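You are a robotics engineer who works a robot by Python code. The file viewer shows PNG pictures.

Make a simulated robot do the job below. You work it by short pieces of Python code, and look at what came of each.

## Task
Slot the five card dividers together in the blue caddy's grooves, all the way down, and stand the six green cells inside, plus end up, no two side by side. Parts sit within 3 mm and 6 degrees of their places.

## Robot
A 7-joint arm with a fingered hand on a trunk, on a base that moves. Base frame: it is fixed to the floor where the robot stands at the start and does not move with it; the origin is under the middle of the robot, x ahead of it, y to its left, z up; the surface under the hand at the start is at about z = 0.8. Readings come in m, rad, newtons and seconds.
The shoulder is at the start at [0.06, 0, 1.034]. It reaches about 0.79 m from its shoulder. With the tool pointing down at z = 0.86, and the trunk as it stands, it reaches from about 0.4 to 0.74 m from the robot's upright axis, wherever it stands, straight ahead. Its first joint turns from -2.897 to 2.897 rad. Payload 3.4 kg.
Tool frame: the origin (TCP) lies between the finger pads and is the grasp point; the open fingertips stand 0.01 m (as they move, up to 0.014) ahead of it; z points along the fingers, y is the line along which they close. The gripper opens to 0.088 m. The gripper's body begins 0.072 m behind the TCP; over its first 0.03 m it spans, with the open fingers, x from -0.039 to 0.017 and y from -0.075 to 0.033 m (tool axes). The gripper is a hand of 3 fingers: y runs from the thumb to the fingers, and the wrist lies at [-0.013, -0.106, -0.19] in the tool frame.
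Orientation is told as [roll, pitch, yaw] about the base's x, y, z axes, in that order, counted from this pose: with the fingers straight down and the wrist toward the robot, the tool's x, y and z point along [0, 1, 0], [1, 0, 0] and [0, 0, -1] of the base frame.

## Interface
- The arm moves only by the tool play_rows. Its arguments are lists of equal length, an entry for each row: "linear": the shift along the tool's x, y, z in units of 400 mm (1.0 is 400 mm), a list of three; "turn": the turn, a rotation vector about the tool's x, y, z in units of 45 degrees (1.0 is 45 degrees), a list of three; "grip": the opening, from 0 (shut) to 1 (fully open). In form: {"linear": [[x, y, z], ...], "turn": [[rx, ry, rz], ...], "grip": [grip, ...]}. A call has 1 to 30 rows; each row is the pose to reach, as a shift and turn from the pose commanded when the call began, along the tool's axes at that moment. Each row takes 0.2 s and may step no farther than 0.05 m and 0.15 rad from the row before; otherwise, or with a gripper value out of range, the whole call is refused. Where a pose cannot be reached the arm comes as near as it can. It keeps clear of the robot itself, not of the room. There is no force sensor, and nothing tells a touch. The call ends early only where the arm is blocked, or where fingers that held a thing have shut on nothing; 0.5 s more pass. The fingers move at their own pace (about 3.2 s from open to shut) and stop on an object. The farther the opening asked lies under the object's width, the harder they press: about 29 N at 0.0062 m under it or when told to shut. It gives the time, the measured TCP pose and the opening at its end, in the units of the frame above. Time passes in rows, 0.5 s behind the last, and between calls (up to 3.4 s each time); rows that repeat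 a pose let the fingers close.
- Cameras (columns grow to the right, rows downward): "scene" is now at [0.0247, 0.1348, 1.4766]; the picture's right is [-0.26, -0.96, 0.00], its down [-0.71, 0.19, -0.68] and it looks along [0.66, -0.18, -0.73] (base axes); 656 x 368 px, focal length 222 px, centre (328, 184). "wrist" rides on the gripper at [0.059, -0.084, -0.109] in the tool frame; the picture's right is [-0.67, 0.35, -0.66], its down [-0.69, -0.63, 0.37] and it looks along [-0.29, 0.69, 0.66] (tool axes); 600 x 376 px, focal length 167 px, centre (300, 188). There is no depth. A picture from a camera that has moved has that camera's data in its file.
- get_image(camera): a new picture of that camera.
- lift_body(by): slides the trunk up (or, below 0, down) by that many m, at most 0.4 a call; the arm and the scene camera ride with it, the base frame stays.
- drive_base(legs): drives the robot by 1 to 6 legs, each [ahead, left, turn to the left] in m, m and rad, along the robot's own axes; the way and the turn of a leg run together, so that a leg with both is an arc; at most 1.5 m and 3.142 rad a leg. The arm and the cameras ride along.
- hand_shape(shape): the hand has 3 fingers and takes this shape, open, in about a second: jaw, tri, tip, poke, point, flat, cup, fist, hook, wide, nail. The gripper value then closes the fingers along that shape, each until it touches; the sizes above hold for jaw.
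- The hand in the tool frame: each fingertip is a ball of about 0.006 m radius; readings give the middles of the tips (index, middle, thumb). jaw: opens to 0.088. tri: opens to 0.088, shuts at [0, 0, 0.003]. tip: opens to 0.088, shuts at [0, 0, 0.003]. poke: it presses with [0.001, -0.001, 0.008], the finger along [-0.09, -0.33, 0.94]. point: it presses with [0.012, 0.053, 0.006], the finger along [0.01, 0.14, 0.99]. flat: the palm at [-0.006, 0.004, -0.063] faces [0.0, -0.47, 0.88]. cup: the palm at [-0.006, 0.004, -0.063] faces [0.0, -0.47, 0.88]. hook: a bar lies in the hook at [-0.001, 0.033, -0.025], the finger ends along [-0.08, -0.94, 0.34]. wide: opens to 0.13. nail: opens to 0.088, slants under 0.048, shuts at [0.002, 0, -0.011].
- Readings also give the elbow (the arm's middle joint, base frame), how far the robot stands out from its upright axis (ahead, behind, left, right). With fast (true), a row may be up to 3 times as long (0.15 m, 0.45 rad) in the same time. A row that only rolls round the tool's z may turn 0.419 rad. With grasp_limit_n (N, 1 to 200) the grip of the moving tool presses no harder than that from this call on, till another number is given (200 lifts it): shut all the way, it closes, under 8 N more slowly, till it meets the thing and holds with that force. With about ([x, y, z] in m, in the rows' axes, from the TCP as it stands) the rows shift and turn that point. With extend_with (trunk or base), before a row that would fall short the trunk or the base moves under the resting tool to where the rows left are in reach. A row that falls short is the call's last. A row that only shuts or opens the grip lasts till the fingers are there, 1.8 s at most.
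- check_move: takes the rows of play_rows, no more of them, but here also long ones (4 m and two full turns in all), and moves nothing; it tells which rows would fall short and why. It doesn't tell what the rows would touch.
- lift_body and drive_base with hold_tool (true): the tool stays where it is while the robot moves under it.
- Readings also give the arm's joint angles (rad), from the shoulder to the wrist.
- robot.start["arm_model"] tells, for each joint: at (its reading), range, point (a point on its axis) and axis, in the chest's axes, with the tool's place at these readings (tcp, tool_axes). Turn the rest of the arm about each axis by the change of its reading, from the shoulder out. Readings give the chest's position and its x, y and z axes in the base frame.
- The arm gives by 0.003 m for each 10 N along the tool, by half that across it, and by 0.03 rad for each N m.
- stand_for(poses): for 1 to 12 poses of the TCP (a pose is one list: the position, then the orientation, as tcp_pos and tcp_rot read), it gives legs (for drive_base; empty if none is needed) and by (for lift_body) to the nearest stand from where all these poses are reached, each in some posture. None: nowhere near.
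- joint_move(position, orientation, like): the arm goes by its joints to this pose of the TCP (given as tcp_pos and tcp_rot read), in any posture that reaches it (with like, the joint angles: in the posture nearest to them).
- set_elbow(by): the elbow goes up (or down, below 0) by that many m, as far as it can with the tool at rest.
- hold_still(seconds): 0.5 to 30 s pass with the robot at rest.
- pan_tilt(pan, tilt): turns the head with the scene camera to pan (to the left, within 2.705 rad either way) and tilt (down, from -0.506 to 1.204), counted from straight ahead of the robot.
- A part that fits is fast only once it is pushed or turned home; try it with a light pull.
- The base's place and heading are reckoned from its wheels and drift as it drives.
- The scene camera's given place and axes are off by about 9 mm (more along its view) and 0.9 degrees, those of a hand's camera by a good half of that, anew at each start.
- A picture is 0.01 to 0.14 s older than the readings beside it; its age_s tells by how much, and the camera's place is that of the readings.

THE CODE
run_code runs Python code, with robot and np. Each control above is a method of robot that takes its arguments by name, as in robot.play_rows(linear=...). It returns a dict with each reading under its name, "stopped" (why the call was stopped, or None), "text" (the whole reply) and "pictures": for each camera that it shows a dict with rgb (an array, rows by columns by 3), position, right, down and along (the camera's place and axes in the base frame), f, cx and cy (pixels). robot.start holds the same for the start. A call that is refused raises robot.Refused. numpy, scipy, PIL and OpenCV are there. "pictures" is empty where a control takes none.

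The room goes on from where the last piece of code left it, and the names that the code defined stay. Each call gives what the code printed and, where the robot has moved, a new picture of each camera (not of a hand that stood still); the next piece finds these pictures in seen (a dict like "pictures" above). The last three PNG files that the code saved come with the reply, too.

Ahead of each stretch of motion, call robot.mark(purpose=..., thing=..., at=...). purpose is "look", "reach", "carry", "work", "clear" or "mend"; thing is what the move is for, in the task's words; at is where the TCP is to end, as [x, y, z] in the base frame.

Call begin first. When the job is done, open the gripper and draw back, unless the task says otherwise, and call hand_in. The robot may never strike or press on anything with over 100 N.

Request:
begin()

```text
The code runs in /workdir/runs/start0.
time_s: 0.0
tcp_pos: [0.3558, -0.2192, 1.1356]
tcp_rot: [0.001, 0.0, -0.003]
width: 0.0875
shape: jaw
fingertips: [[0.0041, 0.0496, 0.0015], [-0.0088, 0.0497, 0.003], [-0.0007, -0.0504, 0.0013]]
joint angles: [0.62, -0.18, -0.227, 1.768, 0.478, 1.14, -0.965]
elbow: [0.0445, 0.003, 1.2966]
trunk travel left (down, up): [-0.507, 0.083]
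robot x, y, heading: [-0.0036, -0.005, -0.002]
stands out: [0.42, 0.245, 0.239, 0.281]
chest position: [-0.0011, 0.0005, 1.0355]
chest axes: [[1.0, 0.0, 0.0003], [0.0, 1.0, -0.0001], [-0.0003, 0.0001, 1.0]]
head pan, tilt: [-0.267, 0.822]
at 0 s; pictures: scene, wrist
```

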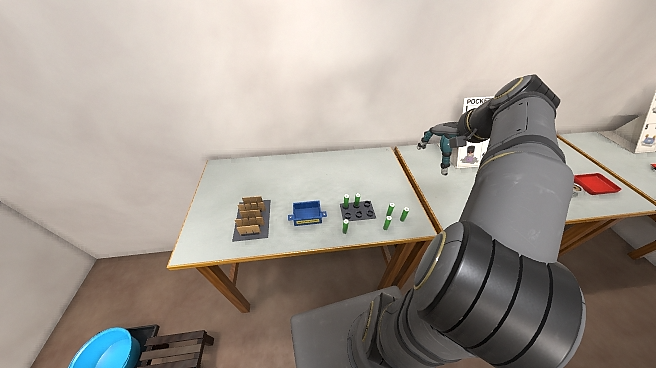

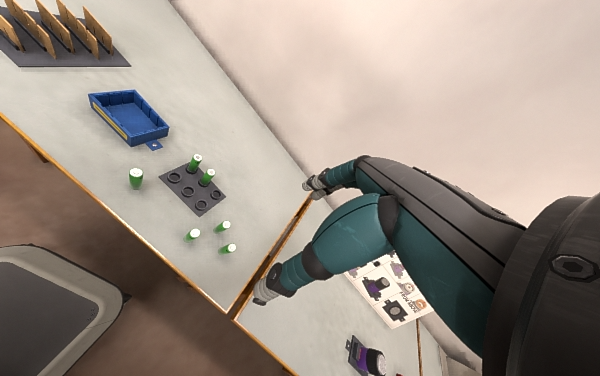

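```python
import numpy as np, cv2
from PIL import Image
s=robot.start
print(s.keys())
for k,v in s.items():
    if k not in('pictures',): print(k, v)
for c,p in s['pictures'].items():
    print(c,{k:(v if k!='rgb' else v.shape) for k,v in p.items()})
def crop(p,x0,y0,x1,y1,sc,name):
    im=p['rgb'][y0:y1,x0:x1]
    im=cv2.resize(im,None,fx=sc,fy=sc,interpolation=cv2.INTER_CUBIC)
    Image.fromarray(im).save(name)
crop(s['pictures']['scene'],220,175,430,255,6,'a.png')
crop(s['pictures']['wrist'],0,0,260,270,4,'b.png')
```

```text
dict_keys(['stopped', 'text', 'time_s', 'tcp_pos', 'tcp_rot', 'width', 'shape', 'fingertips', 'joint angles', 'elbow', 'trunk travel left (down, up)', 'robot x, y, heading', 'stands out', 'chest position', 'chest axes', 'head pan, tilt', 'pictures', 'arm_model'])
stopped None
text time_s: 0.0
tcp_pos: [0.3558, -0.2192, 1.1356]
tcp_rot: [0.001, 0.0, -0.003]
width: 0.0875
shape: jaw
fingertips: [[0.0041, 0.0496, 0.0015], [-0.0088, 0.0497, 0.003], [-0.0007, -0.0504, 0.0013]]
joint angles: [0.62, -0.18, -0.227, 1.768, 0.478, 1.14, -0.965]
elbow: [0.0445, 0.003, 1.2966]
trunk travel left (down, up): [-0.507, 0.083]
robot x, y, heading: [-0.0036, -0.005, -0.002]
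stands out: [0.42, 0.245, 0.239, 0.281]
chest position: [-0.0011, 0.0005, 1.0355]
chest axes: [[1.0, 0.0, 0.0003], [0.0, 1.0, -0.0001], [-0.0003, 0.0001, 1.0]]
head pan, tilt: [-0.267, 0.822]
time_s 0.0
tcp_pos [0.3558, -0.2192, 1.1356]
tcp_rot [0.001, 0.0, -0.003]
width 0.0875
shape jaw
fingertips [[0.0041, 0.0496, 0.0015], [-0.0088, 0.0497, 0.003], [-0.0007, -0.0504, 0.0013]]
joint angles [0.62, -0.18, -0.227, 1.768, 0.478, 1.14, -0.965]
elbow [0.0445, 0.003, 1.2966]
trunk travel left (down, up) [-0.507, 0.083]
robot x, y, heading [-0.0036, -0.005, -0.002]
stands out [0.42, 0.245, 0.239, 0.281]
chest position [-0.0011, 0.0005, 1.0355]
chest axes [[1.0, 0.0, 0.0003], [0.0, 1.0, -0.0001], [-0.0003, 0.0001, 1.0]]
head pan, tilt [-0.267, 0.822]
arm_model {'at': [0.62012, -0.1789, -0.22759, 1.76784, 0.47735, 1.13953, -0.96499], 'range': [[-2.86234, 2.86234], [-1.46608, 2.05949], [-2.56563, 2.56563], [0.03491, 2.56563], [-2.86234, 2.86234], [-2.00713, 2.00713], [-3.00197, 3.00197]], 'point': [[0.0603, -0.0001, -0.1555], [0.0603, -0.0001, -0.0019], [0.0491, 0.0079, 0.0749], [0.0449, 0.0014, 0.2602], [0.1105, -0.0743, 0.2921], [0.2509, -0.2321, 0.2873], [0.293, -0.232, 0.2314]], 'axis': [[-0.0003, 0.0001, -1.0], [0.5812, 0.8138, -0.0001], [-0.1445, 0.1033, 0.9841], [0.7469, 0.6637, 0.04], [0.6647, -0.7467, -0.023], [0.6567, 0.5694, 0.4945], [0.6015, 0.0001, -0.7989]], 'slides': [False, False, False, False, False, False, False], 'tcp': [0.3568, -0.2193, 0.0975], 'tool_axes': [[0.0, 1.0, 0.0001], [1.0, 0.0, -0.0004], [-0.0004, 0.0001, -1.0]]}
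scene {'position': array([0.0247, 0.1348, 1.4766]), 'right': array([-0.2646, -0.9644,  0.    ]), 'down': array([-0.7062,  0.1937, -0.681 ]), 'along': array([ 0.6567, -0.1802, -0.7323]), 'f': 221.6, 'cx': 328.0, 'cy': 184.0, 'age_s': 0.103, 'rgb': (368, 656, 3)}
wrist {'position': array([ 0.273 , -0.1618,  1.2439]), 'right': array([ 0.3482, -0.6692,  0.6565]), 'down': array([-0.6288, -0.6861, -0.3659]), 'along': array([ 0.6952, -0.2854, -0.6597]), 'f': 166.7, 'cx': 300.0, 'cy': 188.0, 'age_s': 0.098, 'rgb': (376, 600, 3)}
at 0 s; pictures: a.png, b.png
```

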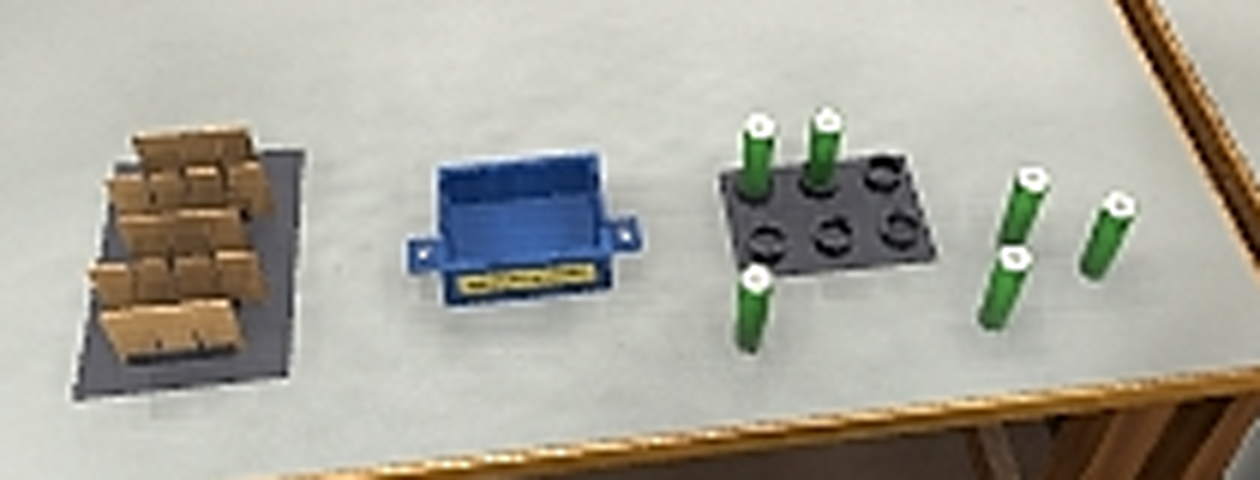

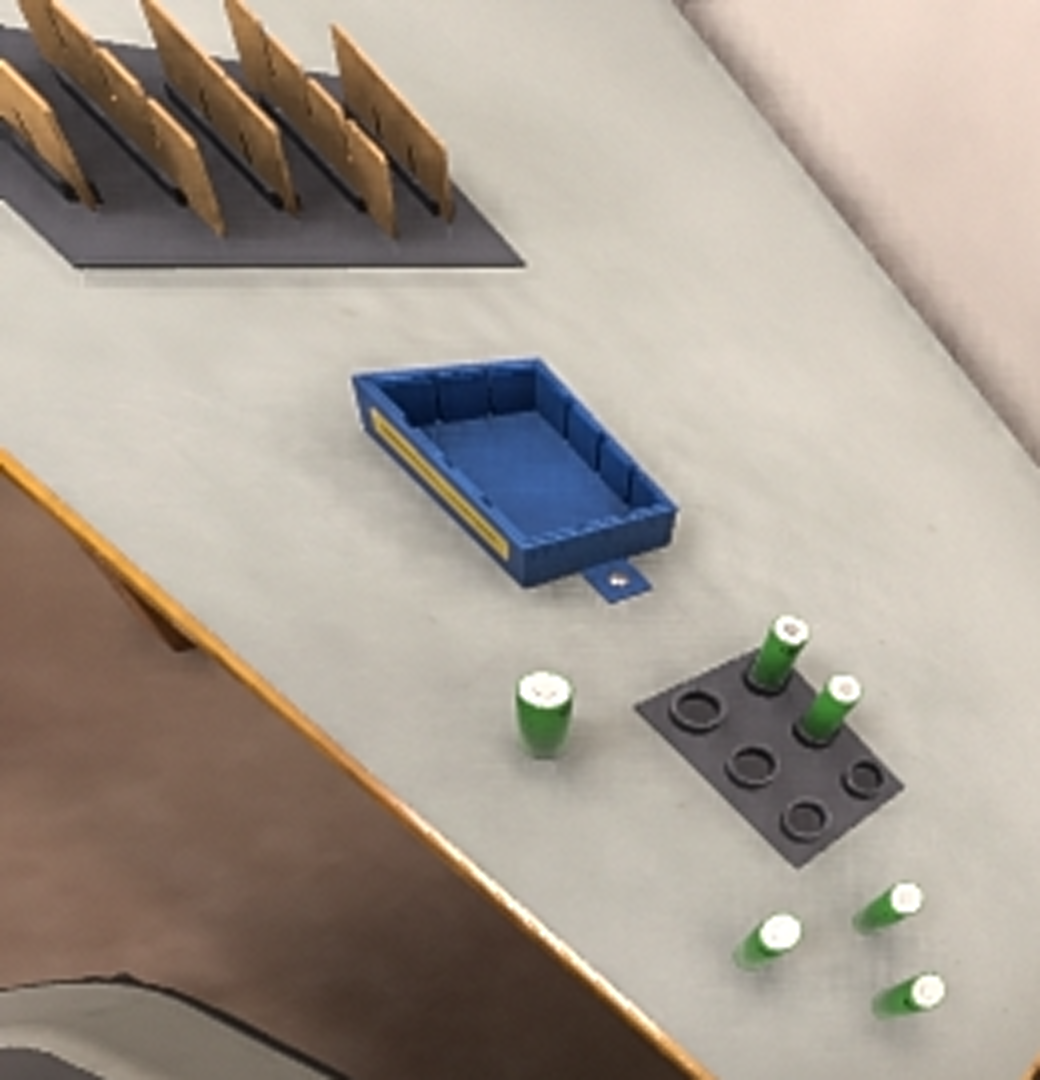

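```python
def ray(p,u,v):
    d=np.array(p['along'])+np.array(p['right'])*(u-p['cx'])/p['f']+np.array(p['down'])*(v-p['cy'])/p['f']
    return np.array(p['position']),d/np.linalg.norm(d)
def onz(p,u,v,z):
    o,d=ray(p,u,v); return o+d*(z-o[2])/d[2]
def proj(p,X):
    X=np.asarray(X,float)-p['position']
    z=X@p['along']
    return np.stack([p['cx']+p['f']*(X@p['right'])/z,p['cy']+p['f']*(X@p['down'])/z],-1)
def tri(obs):
    A=np.zeros((3,3));b=np.zeros(3)
    for p,u,v in obs:
        o,d=ray(p,u,v);M=np.eye(3)-np.outer(d,d);A+=M;b+=M@o
    X=np.linalg.solve(A,b)
    return X,[np.round(proj(p,X)-[u,v],1) for p,u,v in obs]
np.set_printoptions(precision=4,suppress=True,linewidth=160)
S0=s['pictures']['scene'];W0=s['pictures']['wrist']
sa=lambda x,y:(S0,220+x/6,175+y/6)
wa=lambda x,y:(W0,x/4,y/4)
pairs={'mat FR':((304,150),(525,265)),'mat NR':((288,376),(77,266)),
'cad FL':((439,168),(540,360)),'cad FR':((599,153),(678,508)),'cad NL':((441,272),(353,377)),'cad NR':((612,255),(520,548)),
'screwR':((627,234),(618,579)),'tray FR':((903,155),(903,786)),'tray NR':((937,258),(798,867)),
'c1':((756,277),(545,690)),'c2':((759,126),(790,630)),'c3':((827,121),(843,690)),'c4':((1032,179),(905,898)),'c5':((1015,257),(780,932)),'c6':((1119,205),(927,991))}
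for k,(a,b) in pairs.items():
    print(k,*tri([sa(*a),wa(*b)]), onz(*sa(*a),0.8),onz(*wa(*b),0.8))
ims=[robot.get_image(camera='scene') for i in range(12)]
print(ims[0].keys())
print(ims[0]['text'])
```

```text
mat FR [0.6029 0.2063 0.8076] [array([-0.1, -0.2]), array([-0.3,  0.3])] [0.6084 0.2069 0.8   ] [0.6098 0.2133 0.8   ]
mat NR [0.4392 0.2298 0.8073] [array([0.1, 0.3]), array([ 0.4, -0.5])] [0.445  0.2312 0.8   ] [0.441  0.2356 0.8   ]
cad FL [0.5377 0.1252 0.8411] [array([-0. , -0.1]), array([-0.1,  0.1])] [0.5704 0.1245 0.8   ] [0.5651 0.1547 0.8   ]
cad FR [0.5265 0.0287 0.8382] [array([-0.1, -0.3]), array([-0.3,  0.4])] [0.5551 0.0223 0.8   ] [0.5517 0.0472 0.8   ]
cad NL [0.4632 0.136  0.8405] [array([0. , 0.1]), array([ 0. , -0.1])] [0.4914 0.1362 0.8   ] [0.4821 0.1658 0.8   ]
cad NR [0.4497 0.0397 0.8397] [array([-0., -0.]), array([-0.1,  0.1])] [0.476  0.0337 0.8   ] [0.4672 0.0595 0.8   ]
screwR [0.4862 0.0219 0.8047] [array([-0.1, -0.2]), array([-0.2,  0.3])] [0.4886 0.0209 0.8   ] [0.4893 0.0242 0.8   ]
tray FR [ 0.5103 -0.1726  0.7886] [array([-0.1, -0.2]), array([-0.1,  0.3])] [ 0.5013 -0.1676  0.8   ] [ 0.5053 -0.172   0.8   ]
tray NR [ 0.4271 -0.1615  0.7889] [array([0.2, 0.2]), array([ 0.1, -0.4])] [ 0.4216 -0.1564  0.8   ] [ 0.4225 -0.1619  0.8   ]
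c1 [ 0.3984 -0.0299  0.8617] [array([0.3, 0.4]), array([ 0.4, -0.8])] [ 0.4377 -0.0459  0.8   ] [ 0.4168 -0.0096  0.8   ]
c2 [ 0.5017 -0.0653  0.8615] [array([-0., -0.]), array([-0.,  0.])] [ 0.5493 -0.0853  0.8   ] [ 0.5386 -0.0497  0.8   ]
c3 [ 0.4974 -0.1077  0.8575] [array([0., 0.]), array([ 0., -0.])] [ 0.5414 -0.1302  0.8   ] [ 0.5307 -0.0997  0.8   ]
c4 [ 0.4306 -0.2151  0.8452] [array([0.4, 0.3]), array([ 0.1, -0.7])] [ 0.4613 -0.2395  0.8   ] [ 0.4468 -0.2219  0.8   ]
c5 [ 0.377  -0.1769  0.8535] [array([0.6, 0.5]), array([ 0.2, -1.2])] [ 0.4097 -0.2024  0.8   ] [ 0.389  -0.1804  0.8   ]
c6 [ 0.3988 -0.2569  0.8448] [array([0.8, 0.5]), array([ 0.1, -1.4])] [ 0.4281 -0.2829  0.8   ] [ 0.4101 -0.2696  0.8   ]
dict_keys(['stopped', 'text', 'taken', 'pictures'])
taken
at 0 s; pictures: none, as the robot has not moved
```

```python
def avg(cam,n=12):
    ps=[robot.get_image(camera=cam)['pictures'][cam] for i in range(n)]
    p=dict(ps[-1]); st=np.stack([q['rgb'].astype(float) for q in ps]); p['rgbf']=st.mean(0); p['rgb']=np.round(p['rgbf']).astype(np.uint8)
    p['sd']=st.std(0).mean()
    return p
S0=avg('scene');W0=avg('wrist')
print(S0['sd'],W0['sd'],S0['position'],W0['position'])
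def crop(p,x0,y0,x1,y1,sc,name,gam=1.0,pts=None,lines=None):
    im=p['rgb'][y0:y1,x0:x1]
    im=cv2.resize(im,None,fx=sc,fy=sc,interpolation=cv2.INTER_LANCZOS4)
    if gam!=1: im=(255*(im/255.)**gam).astype(np.uint8)
    im=np.ascontiguousarray(im)
    Image.fromarray(im).save(name)
crop(S0,228,190,278,245,18,'a.png')
crop(S0,282,192,334,232,20,'b.png',0.7)
crop(W0,0,0,140,80,9,'c.png')
```

```text
0.763726414895912 7.799475103679318 [0.0247 0.1348 1.4766] [ 0.273  -0.1618  1.2439]
at 0 s; pictures: a.png, b.png, c.png
```

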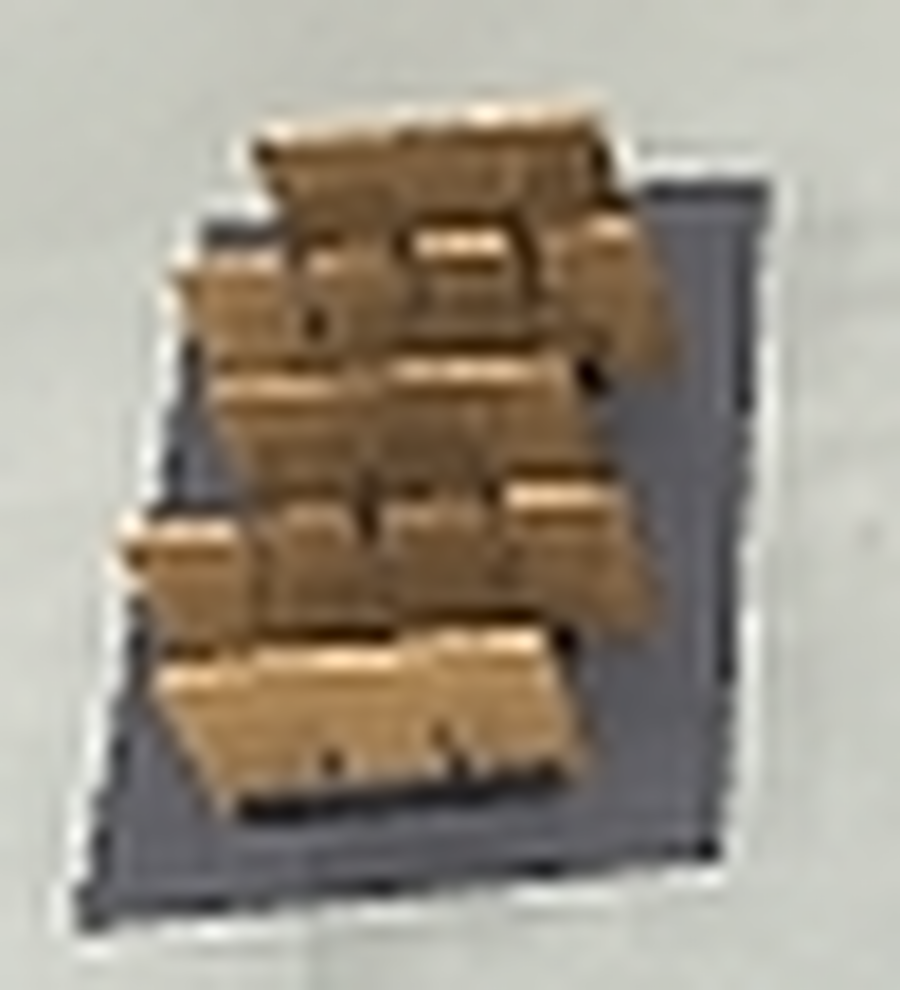

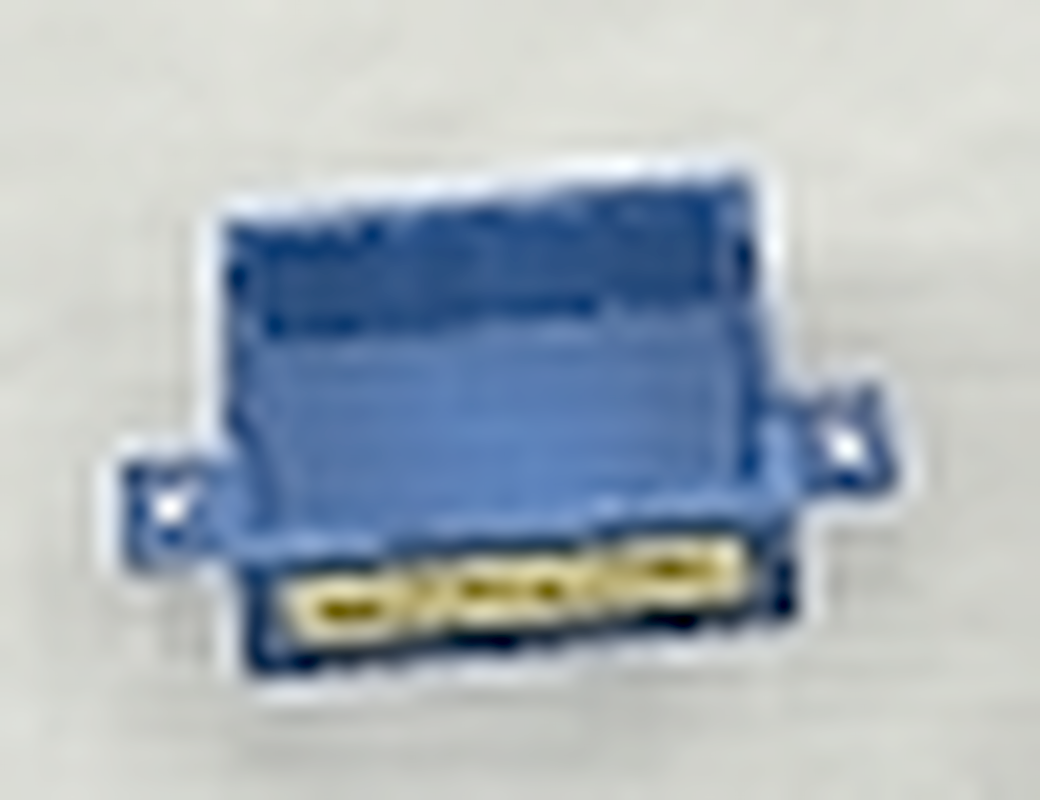

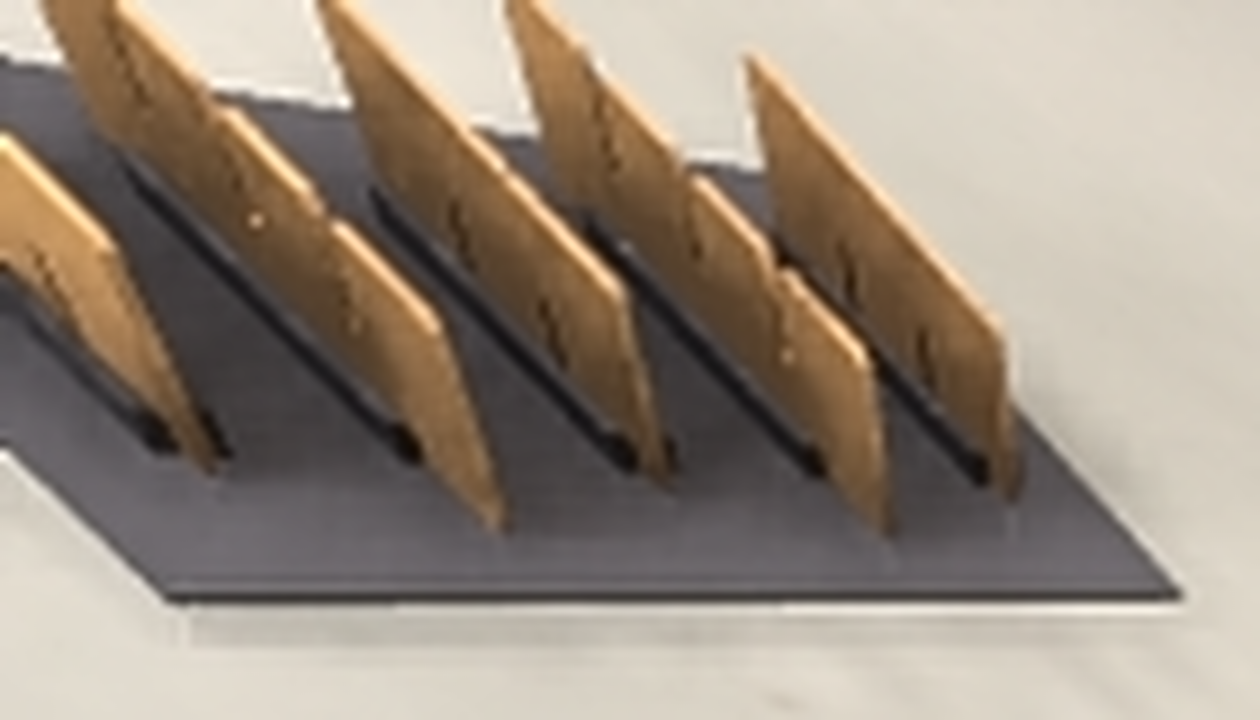

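```python
import time
t=time.time()
W0=avg('wrist',30);print(time.time()-t)
crop(W0,120,145,245,265,9,'a.png',1.5)
crop(W0,80,82,178,158,12,'b.png',0.7)
crop(W0,230,130,450,320,5,'c.png',0.8)
sa=lambda x,y:(S0,228+x/18,190+y/18)
wa=lambda x,y:(W0,x/9,y/9)
pairs={'S1 TR':((548,635),(108,248)),'L1 TR':((618,490),(440,328)),'S2 TR':((568,362),(625,292)),'L2 TR':((640,222),(865,362)),'S3 TR':((600,108),(1003,328)),'S3 TL':((250,135),(750,55))}
for k,(a,b) in pairs.items():
    print(k,*tri([sa(*a),wa(*b)]))
for k,a in {'S1':((152,675),(548,635)),'L1':((120,535),(618,490)),'S2':((205,385),(568,362)),'L2':((170,262),(640,222)),'S3':((250,135),(600,108))}.items():
    A,B=[onz(*sa(*q),0.853) for q in a];print(k,A,B,(A+B)/2,np.linalg.norm(A-B),np.degrees(np.arctan2((A-B)[1],(A-B)[0])))
```

```text
7.5103607177734375
S1 TR [0.4611 0.2486 0.8583] [array([0.1, 0.3]), array([ 0.4, -0.5])]
L1 TR [0.4919 0.2347 0.8566] [array([0. , 0.1]), array([ 0.1, -0.1])]
S2 TR [0.5252 0.2421 0.8567] [array([-0. , -0.1]), array([-0.2,  0.2])]
L2 TR [0.5542 0.226  0.8575] [array([0. , 0.1]), array([ 0.1, -0.2])]
S3 TR [0.5861 0.2316 0.8592] [array([-0.1, -0.2]), array([-0.3,  0.3])]
S3 TL [0.5948 0.2991 0.8595] [array([0.1, 0.3]), array([ 0.3, -0.3])]
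S1 [0.4765 0.3193 0.853 ] [0.4662 0.2499 0.853 ] [0.4713 0.2846 0.853 ] 0.07020191052520834 81.53384392065543
L1 [0.5092 0.3253 0.853 ] [0.495  0.2354 0.853 ] [0.5021 0.2803 0.853 ] 0.0909925861591911 80.97496862361957
S2 [0.5404 0.31   0.853 ] [0.5276 0.2426 0.853 ] [0.534  0.2763 0.853 ] 0.06858443151454302 79.19011547586871
L2 [0.5729 0.3166 0.853 ] [0.5586 0.2268 0.853 ] [0.5658 0.2717 0.853 ] 0.09094868766621396 80.94988106050752
S3 [0.6021 0.3011 0.853 ] [0.5906 0.2324 0.853 ] [0.5964 0.2668 0.853 ] 0.06962657680719503 80.50371774724812
at 0 s; pictures: a.png, b.png, c.png
```

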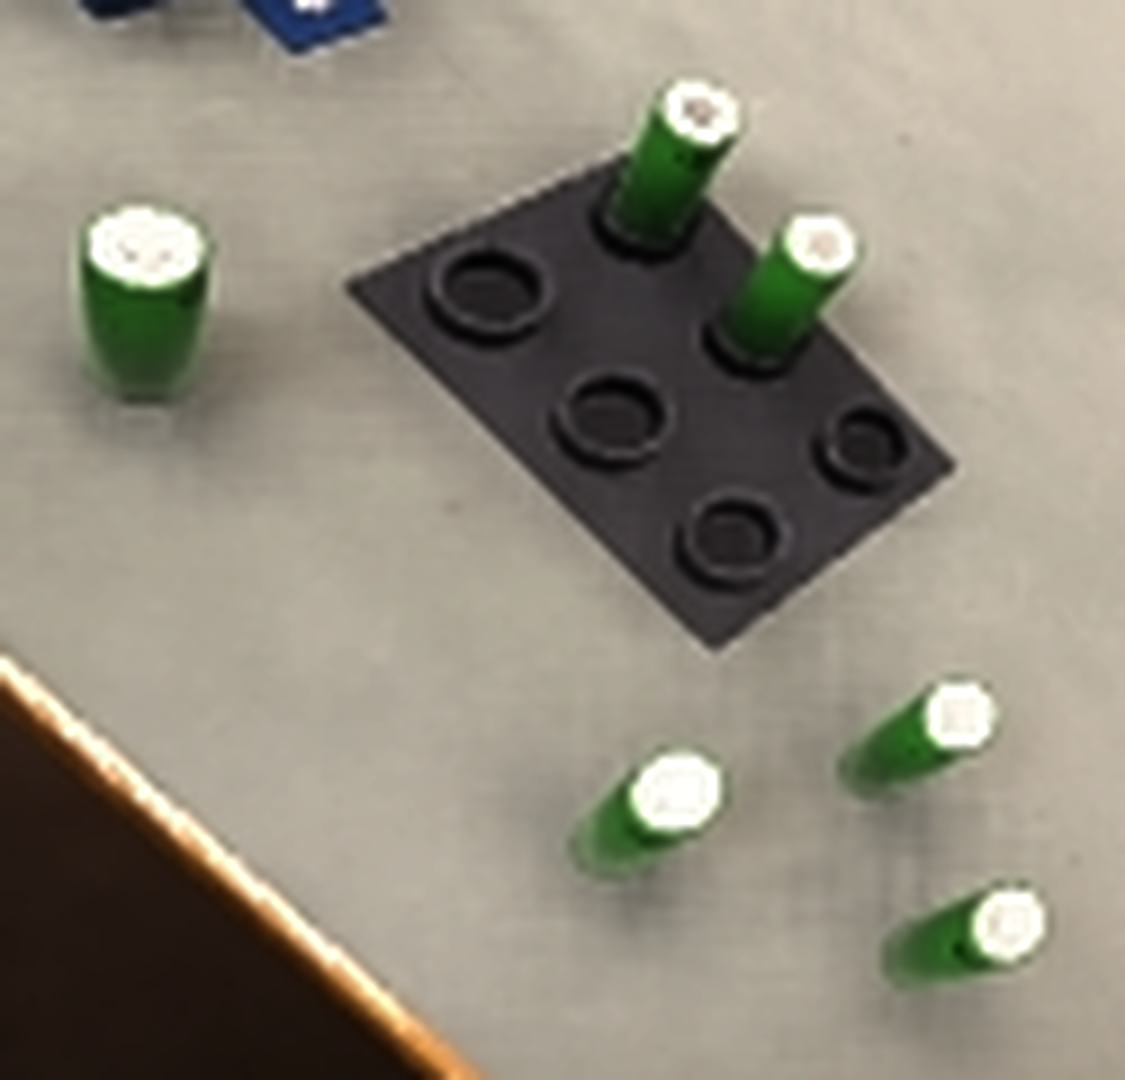

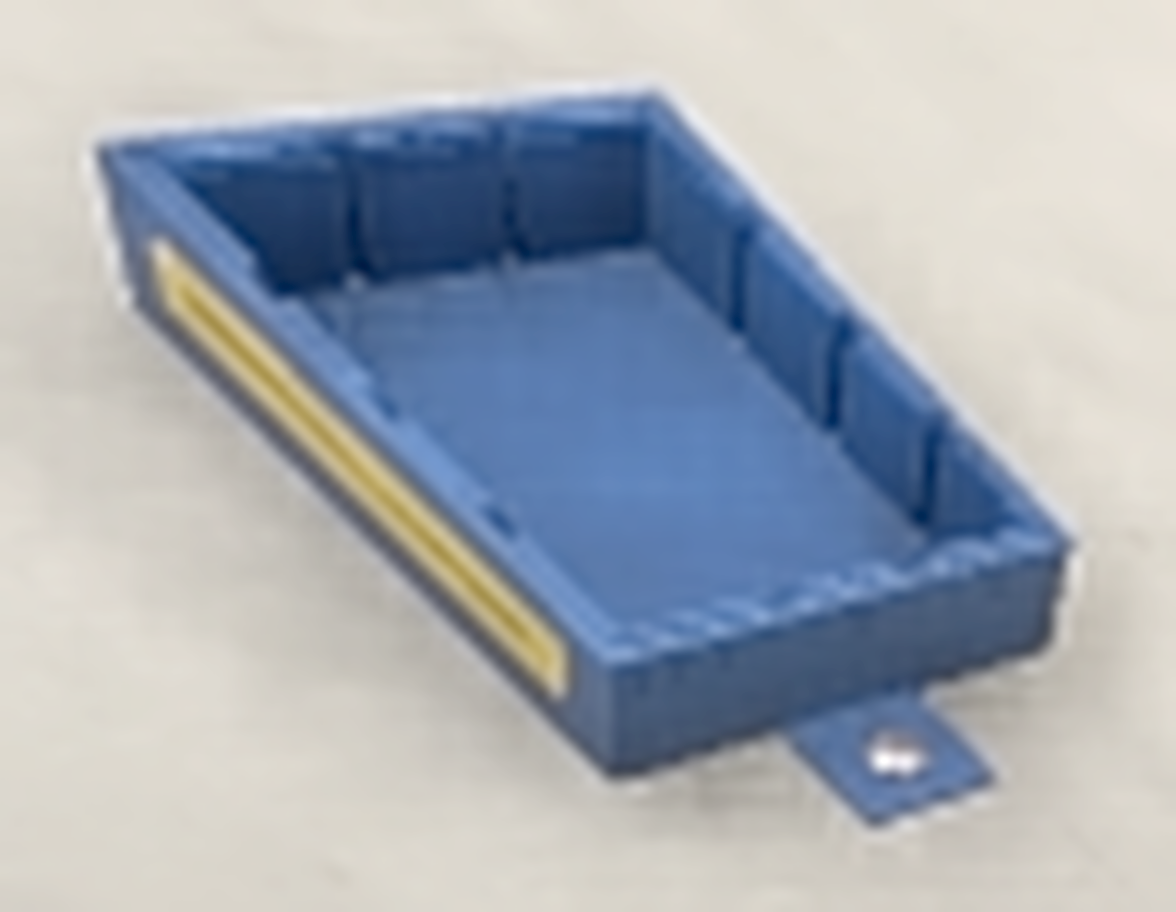

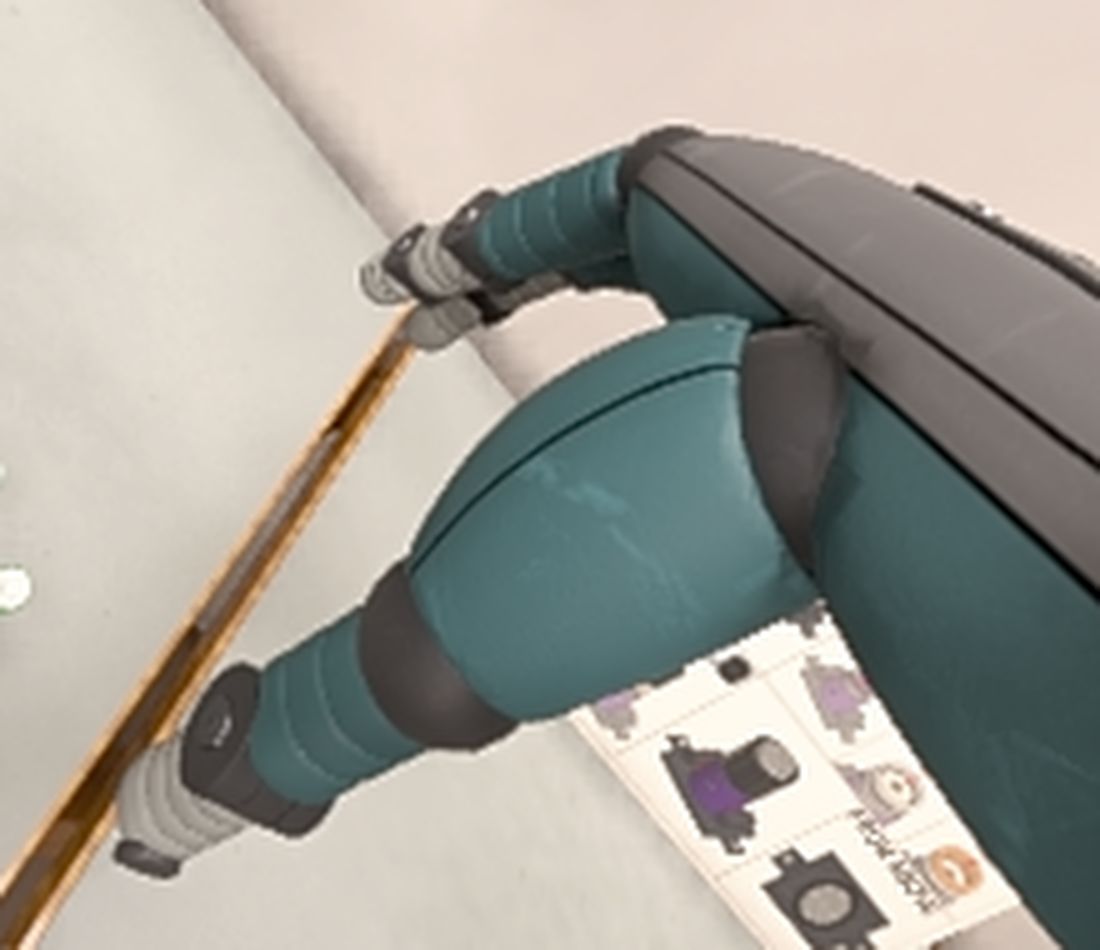

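```python
from scipy.spatial.transform import Rotation as Rot, Slerp
from scipy.interpolate import CubicSpline, PchipInterpolator
R0=np.array([[0,1,0],[1,0,0],[0,0,-1.]]).T
def Rof(rpy): return Rot.from_euler('xyz',rpy).as_matrix()@R0
def rpyof(R): return Rot.from_matrix(R@R0.T).as_euler('xyz')
st=dict(p=np.array(s['tcp_pos']),R=Rof([0,0,-0.002]),g=1.0,last=s)
def rows_for(poses,grips,p0=None,Rr=None):
    p0=st['p'] if p0 is None else p0; Rr=st['R'] if Rr is None else Rr
    lin=[(Rr.T@(p-p0)/0.4).tolist() for p,R in poses]
    turn=[(Rot.from_matrix(Rr.T@R).as_rotvec()/(np.pi/4)).tolist() for p,R in poses]
    return dict(linear=lin,turn=turn,grip=[float(np.clip(g,0,1)) for g in grips])
LOG=[]
def show(r):
    print('stopped',r['stopped'],'t',r['time_s'],'pos',r['tcp_pos'],'rot',r['tcp_rot'],'w',r['width'])
    print('  cmd',st['p'],rpyof(st['R']),'err mm',np.round((np.array(r['tcp_pos'])-st['p'])*1000,1),'q',r['joint angles'])
    print('  tips',r['fingertips'],'chest',r['chest position'],'base',r['robot x, y, heading'])
def play(poses,grips,**kw):
    r=robot.play_rows(**rows_for(poses,grips),**kw)
    st['p'],st['R']=poses[-1][0].copy(),poses[-1][1].copy(); st['g']=grips[-1]; st['last']=r
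    LOG.append((st['p'].copy(),st['R'].copy(),{k:v for k,v in r.items() if k!='pictures'}))
    show(r)
    if r['stopped']: print(r['text'])
    return r
Rt=Rof(s['tcp_rot']);pt=np.array(s['tcp_pos'])
print(Rt.T@(W0['position']-pt),Rt.T@W0['right'],Rt.T@W0['down'],Rt.T@W0['along'])
def chk(lst):
    poses=[(np.array(p,float),Rof([0,0,np.radians(y)])) for p,y in lst]
    r=robot.check_move(**rows_for(poses,[st['g']]*len(poses))); print(r['text'])
chk([((0.46,-0.12,0.97),-3),((0.52,0.04,0.91),-6),((0.56,0.27,0.89),-9),((0.56,0.27,0.845),-9),((0.56,0.27,0.91),-9),((0.5,0.08,0.91),-9),((0.5,0.08,0.84),-9)])
chk([((0.5,0.27,0.91),-9),((0.49,0.08,0.91),82),((0.49,0.08,0.85),82)])
chk([((0.5,0.27,0.91),-9),((0.49,0.08,0.91),-98),((0.49,0.08,0.85),-98)])
for y in (0,40,82):
  chk([((0.49,0.08,0.91),y),((0.39,-0.03,0.85),y),((0.37,-0.18,0.85),y),((0.39,-0.26,0.85),y)])
```

```text
[ 0.0573 -0.083  -0.1082] [-0.6675  0.3502 -0.6572] [-0.6883 -0.6267  0.3652] [-0.284   0.6961  0.6594]
every row is in reach
fingertips at the last pose, as now bent (base frame): [[0.549, 0.078, 0.836], [0.548, 0.064, 0.835], [0.451, 0.088, 0.837]]
every row is in reach
fingertips at the last pose, as now bent (base frame): [[0.492, 0.13, 0.846], [0.506, 0.129, 0.845], [0.483, 0.031, 0.847]]
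every row is in reach
fingertips at the last pose, as now bent (base frame): [[0.488, 0.031, 0.846], [0.474, 0.032, 0.845], [0.497, 0.13, 0.847]]
would fall short: row 2 (row 2: joint 4 at its end (1 is at the shoulder); short by 0.01 m and 0.0 rad; another posture of the arm reaches the last pose; with extend_with the robot looks for a place from which the rows are in reach)
fingertips at the last pose, as now bent (base frame): [[0.44, -0.255, 0.846], [0.441, -0.269, 0.845], [0.341, -0.26, 0.847]]
every row is in reach
fingertips at the last pose, as now bent (base frame): [[0.425, -0.224, 0.846], [0.435, -0.235, 0.845], [0.352, -0.292, 0.847]]
every row is in reach
fingertips at the last pose, as now bent (base frame): [[0.392, -0.211, 0.846], [0.406, -0.212, 0.845], [0.384, -0.309, 0.847]]
at 0 s; pictures: scene, wrist
```

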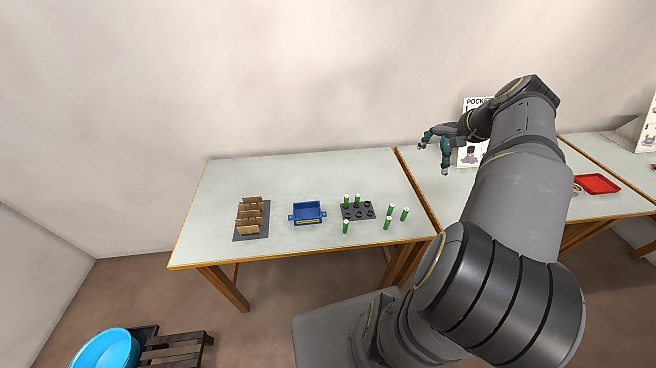

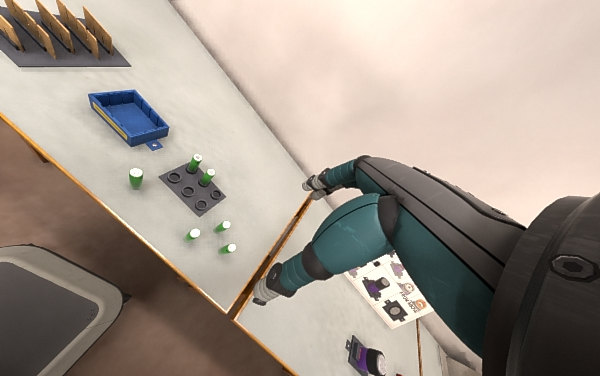

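```python
def ease(t): return t*t*(3-2*t)
def path(wps,R1=None,g1=None,n=None,v=0.16,rspan=(0,1),gspan=(0,1)):
    P=np.array([st['p']]+[np.array(w,float) for w in wps])
    d=np.r_[0,np.cumsum(np.maximum(np.linalg.norm(np.diff(P,axis=0),axis=1),1e-6)**0.7)]; d/=d[-1]
    L=np.linalg.norm(np.diff(P,axis=0),axis=1).sum()
    R1=st['R'] if R1 is None else R1; g1=st['g'] if g1 is None else g1
    ang=Rot.from_matrix(st['R'].T@R1).magnitude()
    if n is None: n=int(min(30,max(3,np.ceil(L/v/0.2),np.ceil(ang*1.5/0.135/(rspan[1]-rspan[0])))))
    f=PchipInterpolator(d,P,axis=0); sl=Slerp([0,1],Rot.from_matrix([st['R'],R1]))
    poses=[];gr=[]
    for i in range(1,n+1):
        t=i/n
        poses.append((f(ease(t)),sl(ease(np.clip((t-rspan[0])/(rspan[1]-rspan[0]),0,1))).as_matrix()))
        gr.append(st['g']+(g1-st['g'])*np.clip((t-gspan[0])/(gspan[1]-gspan[0]),0,1))
    return poses,gr
def go(wps,R1=None,g1=None,n=None,v=0.16,rspan=(0,1),gspan=(0,1),**kw):
    return play(*path(wps,R1,g1,n,v,rspan,gspan),**kw)
Ry=lambda d:Rof([0,0,np.radians(d)])
V={}
def snap(name,n=24):
    w=avg('wrist',n); sc=avg('scene',2)
    r=st['last']
    for q in (w,sc):
        q['tp']=np.array(r['tcp_pos']);q['tR']=Rof(r['tcp_rot']);q['cp']=st['p'].copy();q['cR']=st['R'].copy();q['tips']=np.array(r['fingertips']);q['w']=r['width'];q['q']=np.array(r['joint angles'])
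    V[name]=w;V[name+'s']=sc
    Rt=w['tR'];print('cam in tool',Rt.T@(w['position']-w['tp']),Rt.T@w['right'],Rt.T@w['along'])
    return w
snap('v0')
robot.mark(purpose='reach',thing='far long card divider',at=[0.561,0.271,0.848])
r=go([(0.485,-0.05,0.93)],Ry(-5),0.45,v=0.14)
w=snap('v1')
crop(w,0,0,600,376,2,'a.png')
```

```text
cam in tool [ 0.0573 -0.083  -0.1082] [-0.6675  0.3502 -0.6572] [-0.284   0.6961  0.6594]
stopped None t 3.5 pos [0.4844, -0.0495, 0.9315] rot [0.003, -0.004, -0.082] w 0.04
  cmd [ 0.485 -0.05   0.93 ] [ 0.      0.     -0.0873] err mm [-0.6  0.5  1.5] q [0.339, 0.105, 0.178, 2.157, 0.152, 0.239, -0.22]
  tips [[0.0049, 0.0258, 0.004], [-0.0083, 0.0261, 0.0036], [0.0003, -0.0272, 0.002]] chest [-0.001, 0.0006, 1.0355] base [-0.0036, -0.005, -0.002]
cam in tool [ 0.0579 -0.0817 -0.1085] [-0.6706  0.3485 -0.6549] [-0.2863  0.693   0.6617]
at 4 s; pictures: scene, wrist, a.png
```

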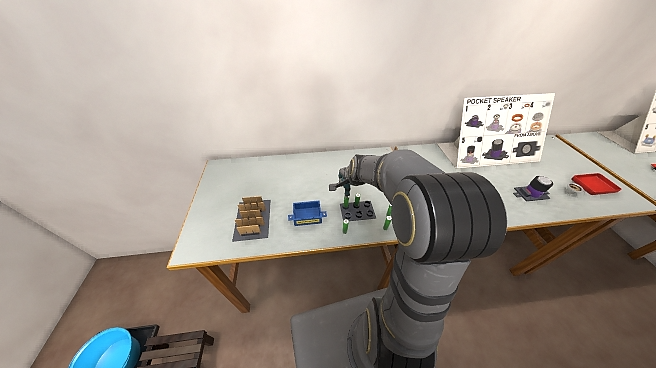

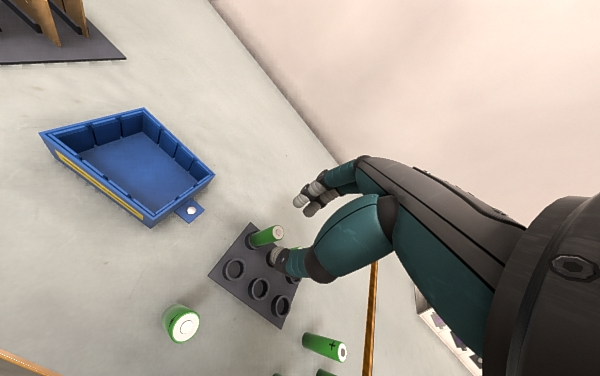

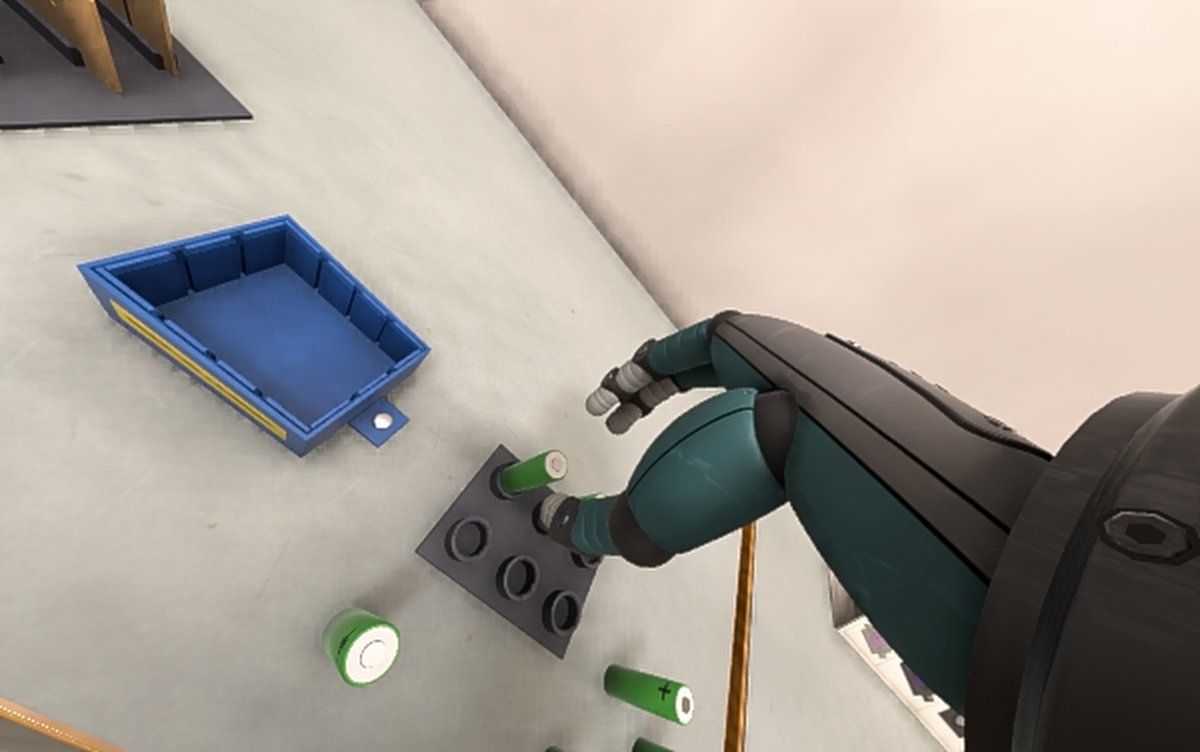

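```python
crop(V['v1'],30,100,225,235,7,'a.png',0.6)
am=s['arm_model']
def fk(q,chest=None,cax=None):
    p=np.array(am['tcp']);R=np.array(am['tool_axes']).T
    for i in range(6,-1,-1):
        a=np.array(am['axis'][i]);a=a/np.linalg.norm(a)
        Q=Rot.from_rotvec(a*(q[i]-am['at'][i])).as_matrix();c=np.array(am['point'][i])
        p=c+Q@(p-c);R=Q@R
    if chest is not None:
        C=np.array(cax).T;p=np.array(chest)+C@p;R=C@R
    return p,R
for r in (s,st['last']):
    p,R=fk(r['joint angles'],r['chest position'],r['chest axes']);print(p,rpyof(R),r['tcp_pos'],r['tcp_rot'])
for k in('v0','v1'):
    w=V[k];print(w['cR'].T@(w['position']-w['cp']),w['cR'].T@w['right'],w['cR'].T@w['along'])
print(st['last']['pictures']['wrist']['position'],V['v1']['position'],seen['wrist']['position'])
print(V['v0s']['position'],V['v1s']['position'],V['v0s']['along'],V['v1s']['along'])
r=robot.check_move(linear=[[0,0,0]],turn=[[0,0,0]],grip=[st['g']]);print({k:v for k,v in r.items() if k!='pictures'})
```

```text
[ 0.3558 -0.2183  1.1335] [ 0.0001 -0.0008  0.0009] [0.3558, -0.2192, 1.1356] [0.001, 0.0, -0.003]
[ 0.4842 -0.0485  0.9281] [ 0.0036 -0.0013 -0.0829] [0.4844, -0.0495, 0.9315] [0.003, -0.004, -0.082]
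[ 0.0572 -0.0829 -0.1083] [-0.6685  0.3495 -0.6565] [-0.284   0.6958  0.6597]
[ 0.0576 -0.083  -0.1098] [-0.6707  0.3494 -0.6543] [-0.2806  0.6971  0.6598]
Traceback (most recent call last):
  File "code7", line 17, in <module>
    print(st['last']['pictures']['wrist']['position'],V['v1']['position'],seen['wrist']['position'])
          ~~~~~~~~~~~~~~~~~~~~~~^^^^^^^^^
KeyError: 'wrist'
at 4 s; pictures: a.png
```

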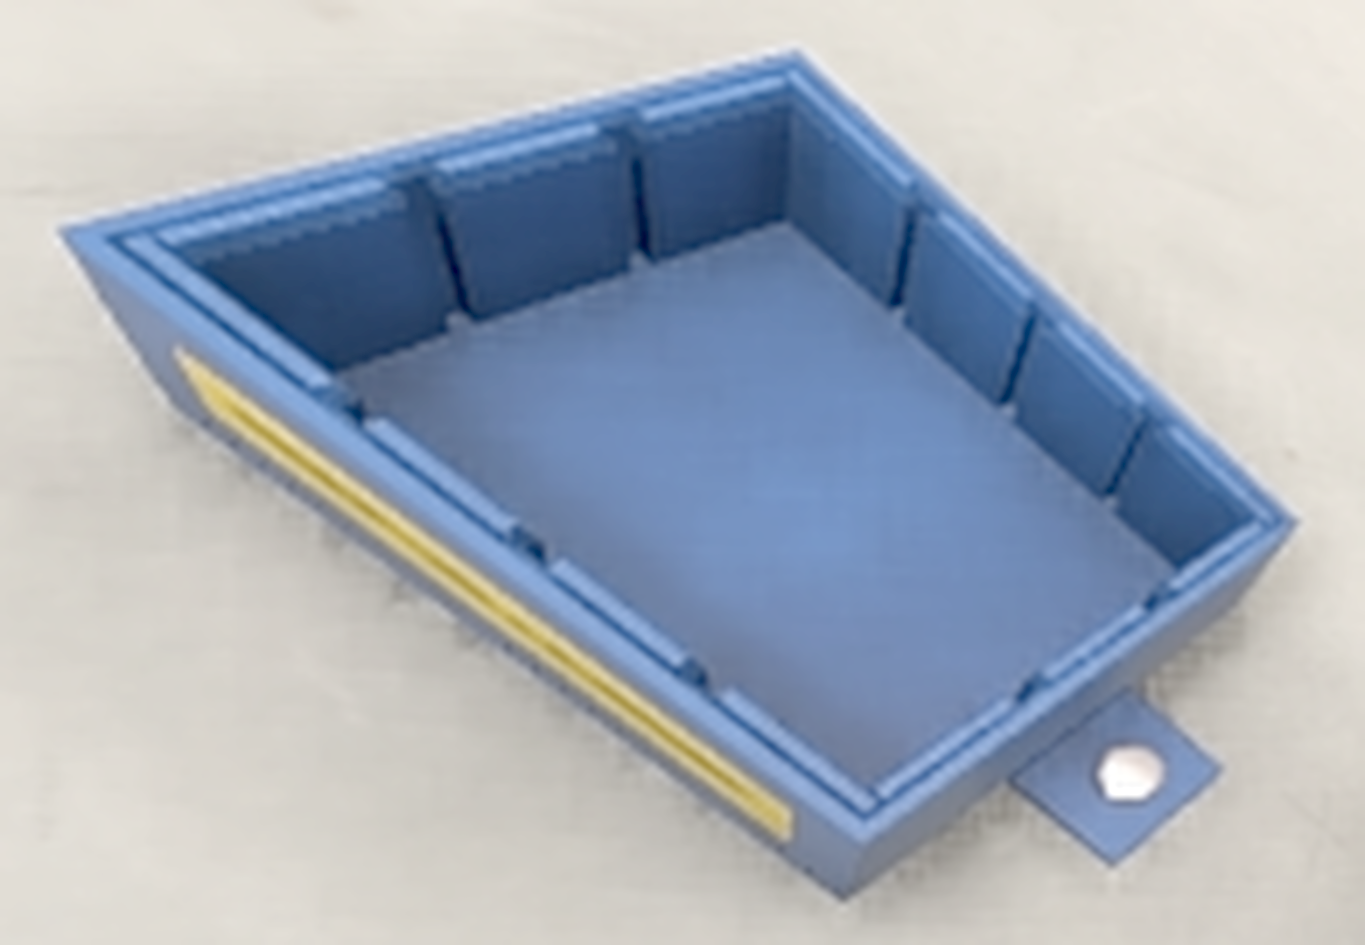

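```python
print(V['v1']['position'],seen['wrist']['position'])
r=go([(0.522,0.10,0.895)],Ry(-8),0.25,v=0.12)
w=snap('v2')
print(w['cR'].T@(w['position']-w['cp']),w['cR'].T@w['right'],w['cR'].T@w['along'])
crop(w,0,0,600,376,2,'a.png')
```

```text
[0.4073 0.0146 1.0398] [0.4073 0.0146 1.0398]
stopped None t 5.5 pos [0.5208, 0.0998, 0.8941] rot [-0.003, 0.0, -0.137] w 0.0209
  cmd [0.522 0.1   0.895] [ 0.      0.     -0.1396] err mm [-1.2 -0.2 -0.9] q [-0.527, 0.346, -0.274, 1.99, -0.651, 0.278, 1.014]
  tips [[0.004, 0.0171, 0.0035], [-0.0089, 0.0165, 0.0032], [-0.0012, -0.0169, 0.0019]] chest [-0.0009, 0.0008, 1.0355] base [-0.0036, -0.005, -0.002]
cam in tool [ 0.0575 -0.0849 -0.11  ] [-0.6691  0.3473 -0.6571] [-0.2855  0.6963  0.6586]
[ 0.0573 -0.0862 -0.1089] [-0.6662  0.349  -0.6591] [-0.2857  0.697   0.6577]
at 5 s; pictures: scene, wrist, a.png
```

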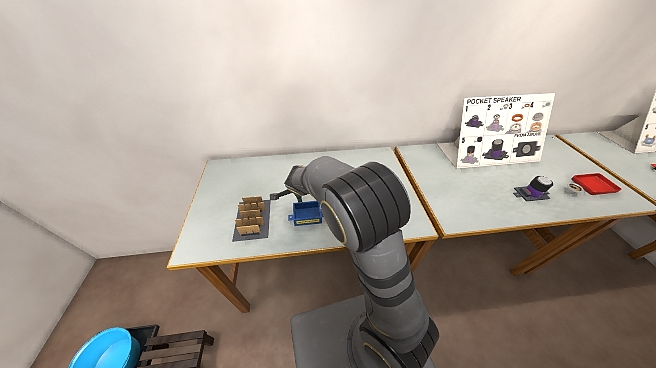

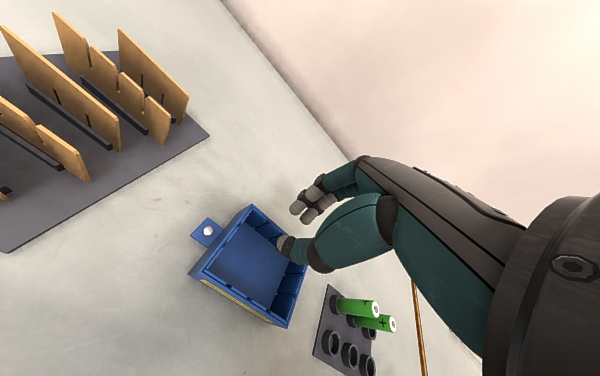

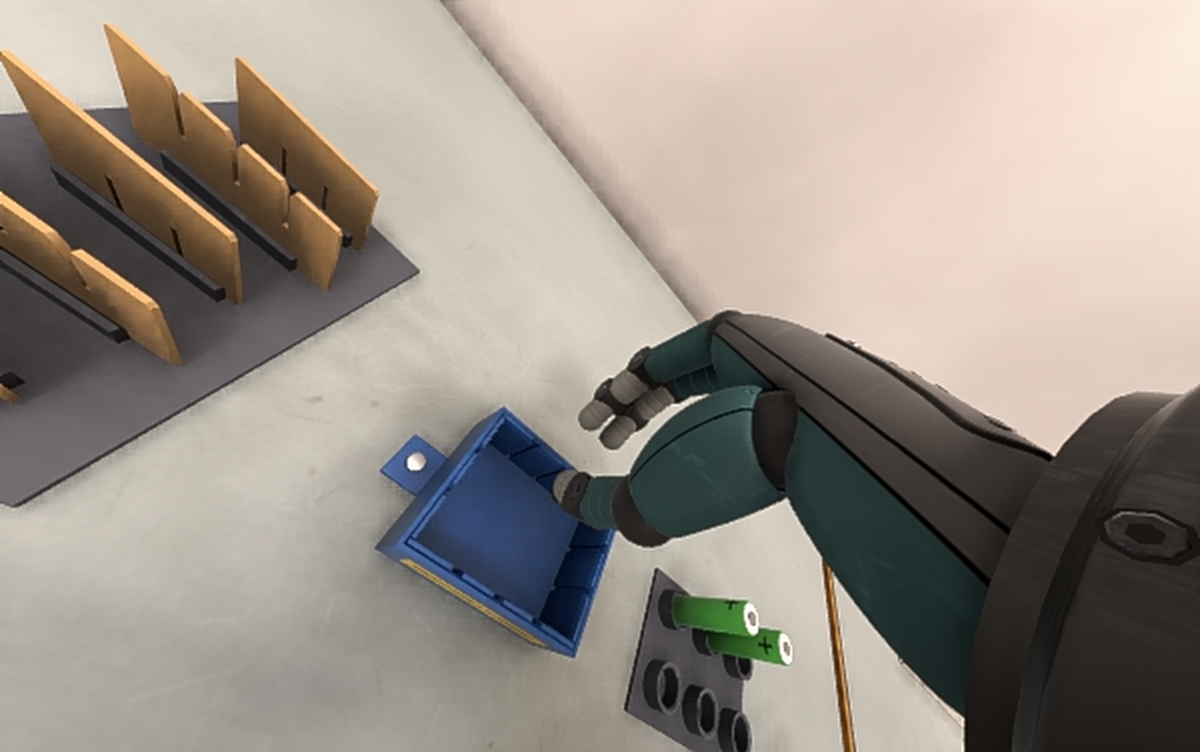

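```python
crop(V['v2'],180,195,320,335,8,'a.png',0.6)
crop(V['v2'],0,0,220,215,6,'b.png',0.8)
crop(V['v2'],265,165,350,280,10,'c.png',0.7)
```

```text
at 5 s; pictures: a.png, b.png, c.png
```

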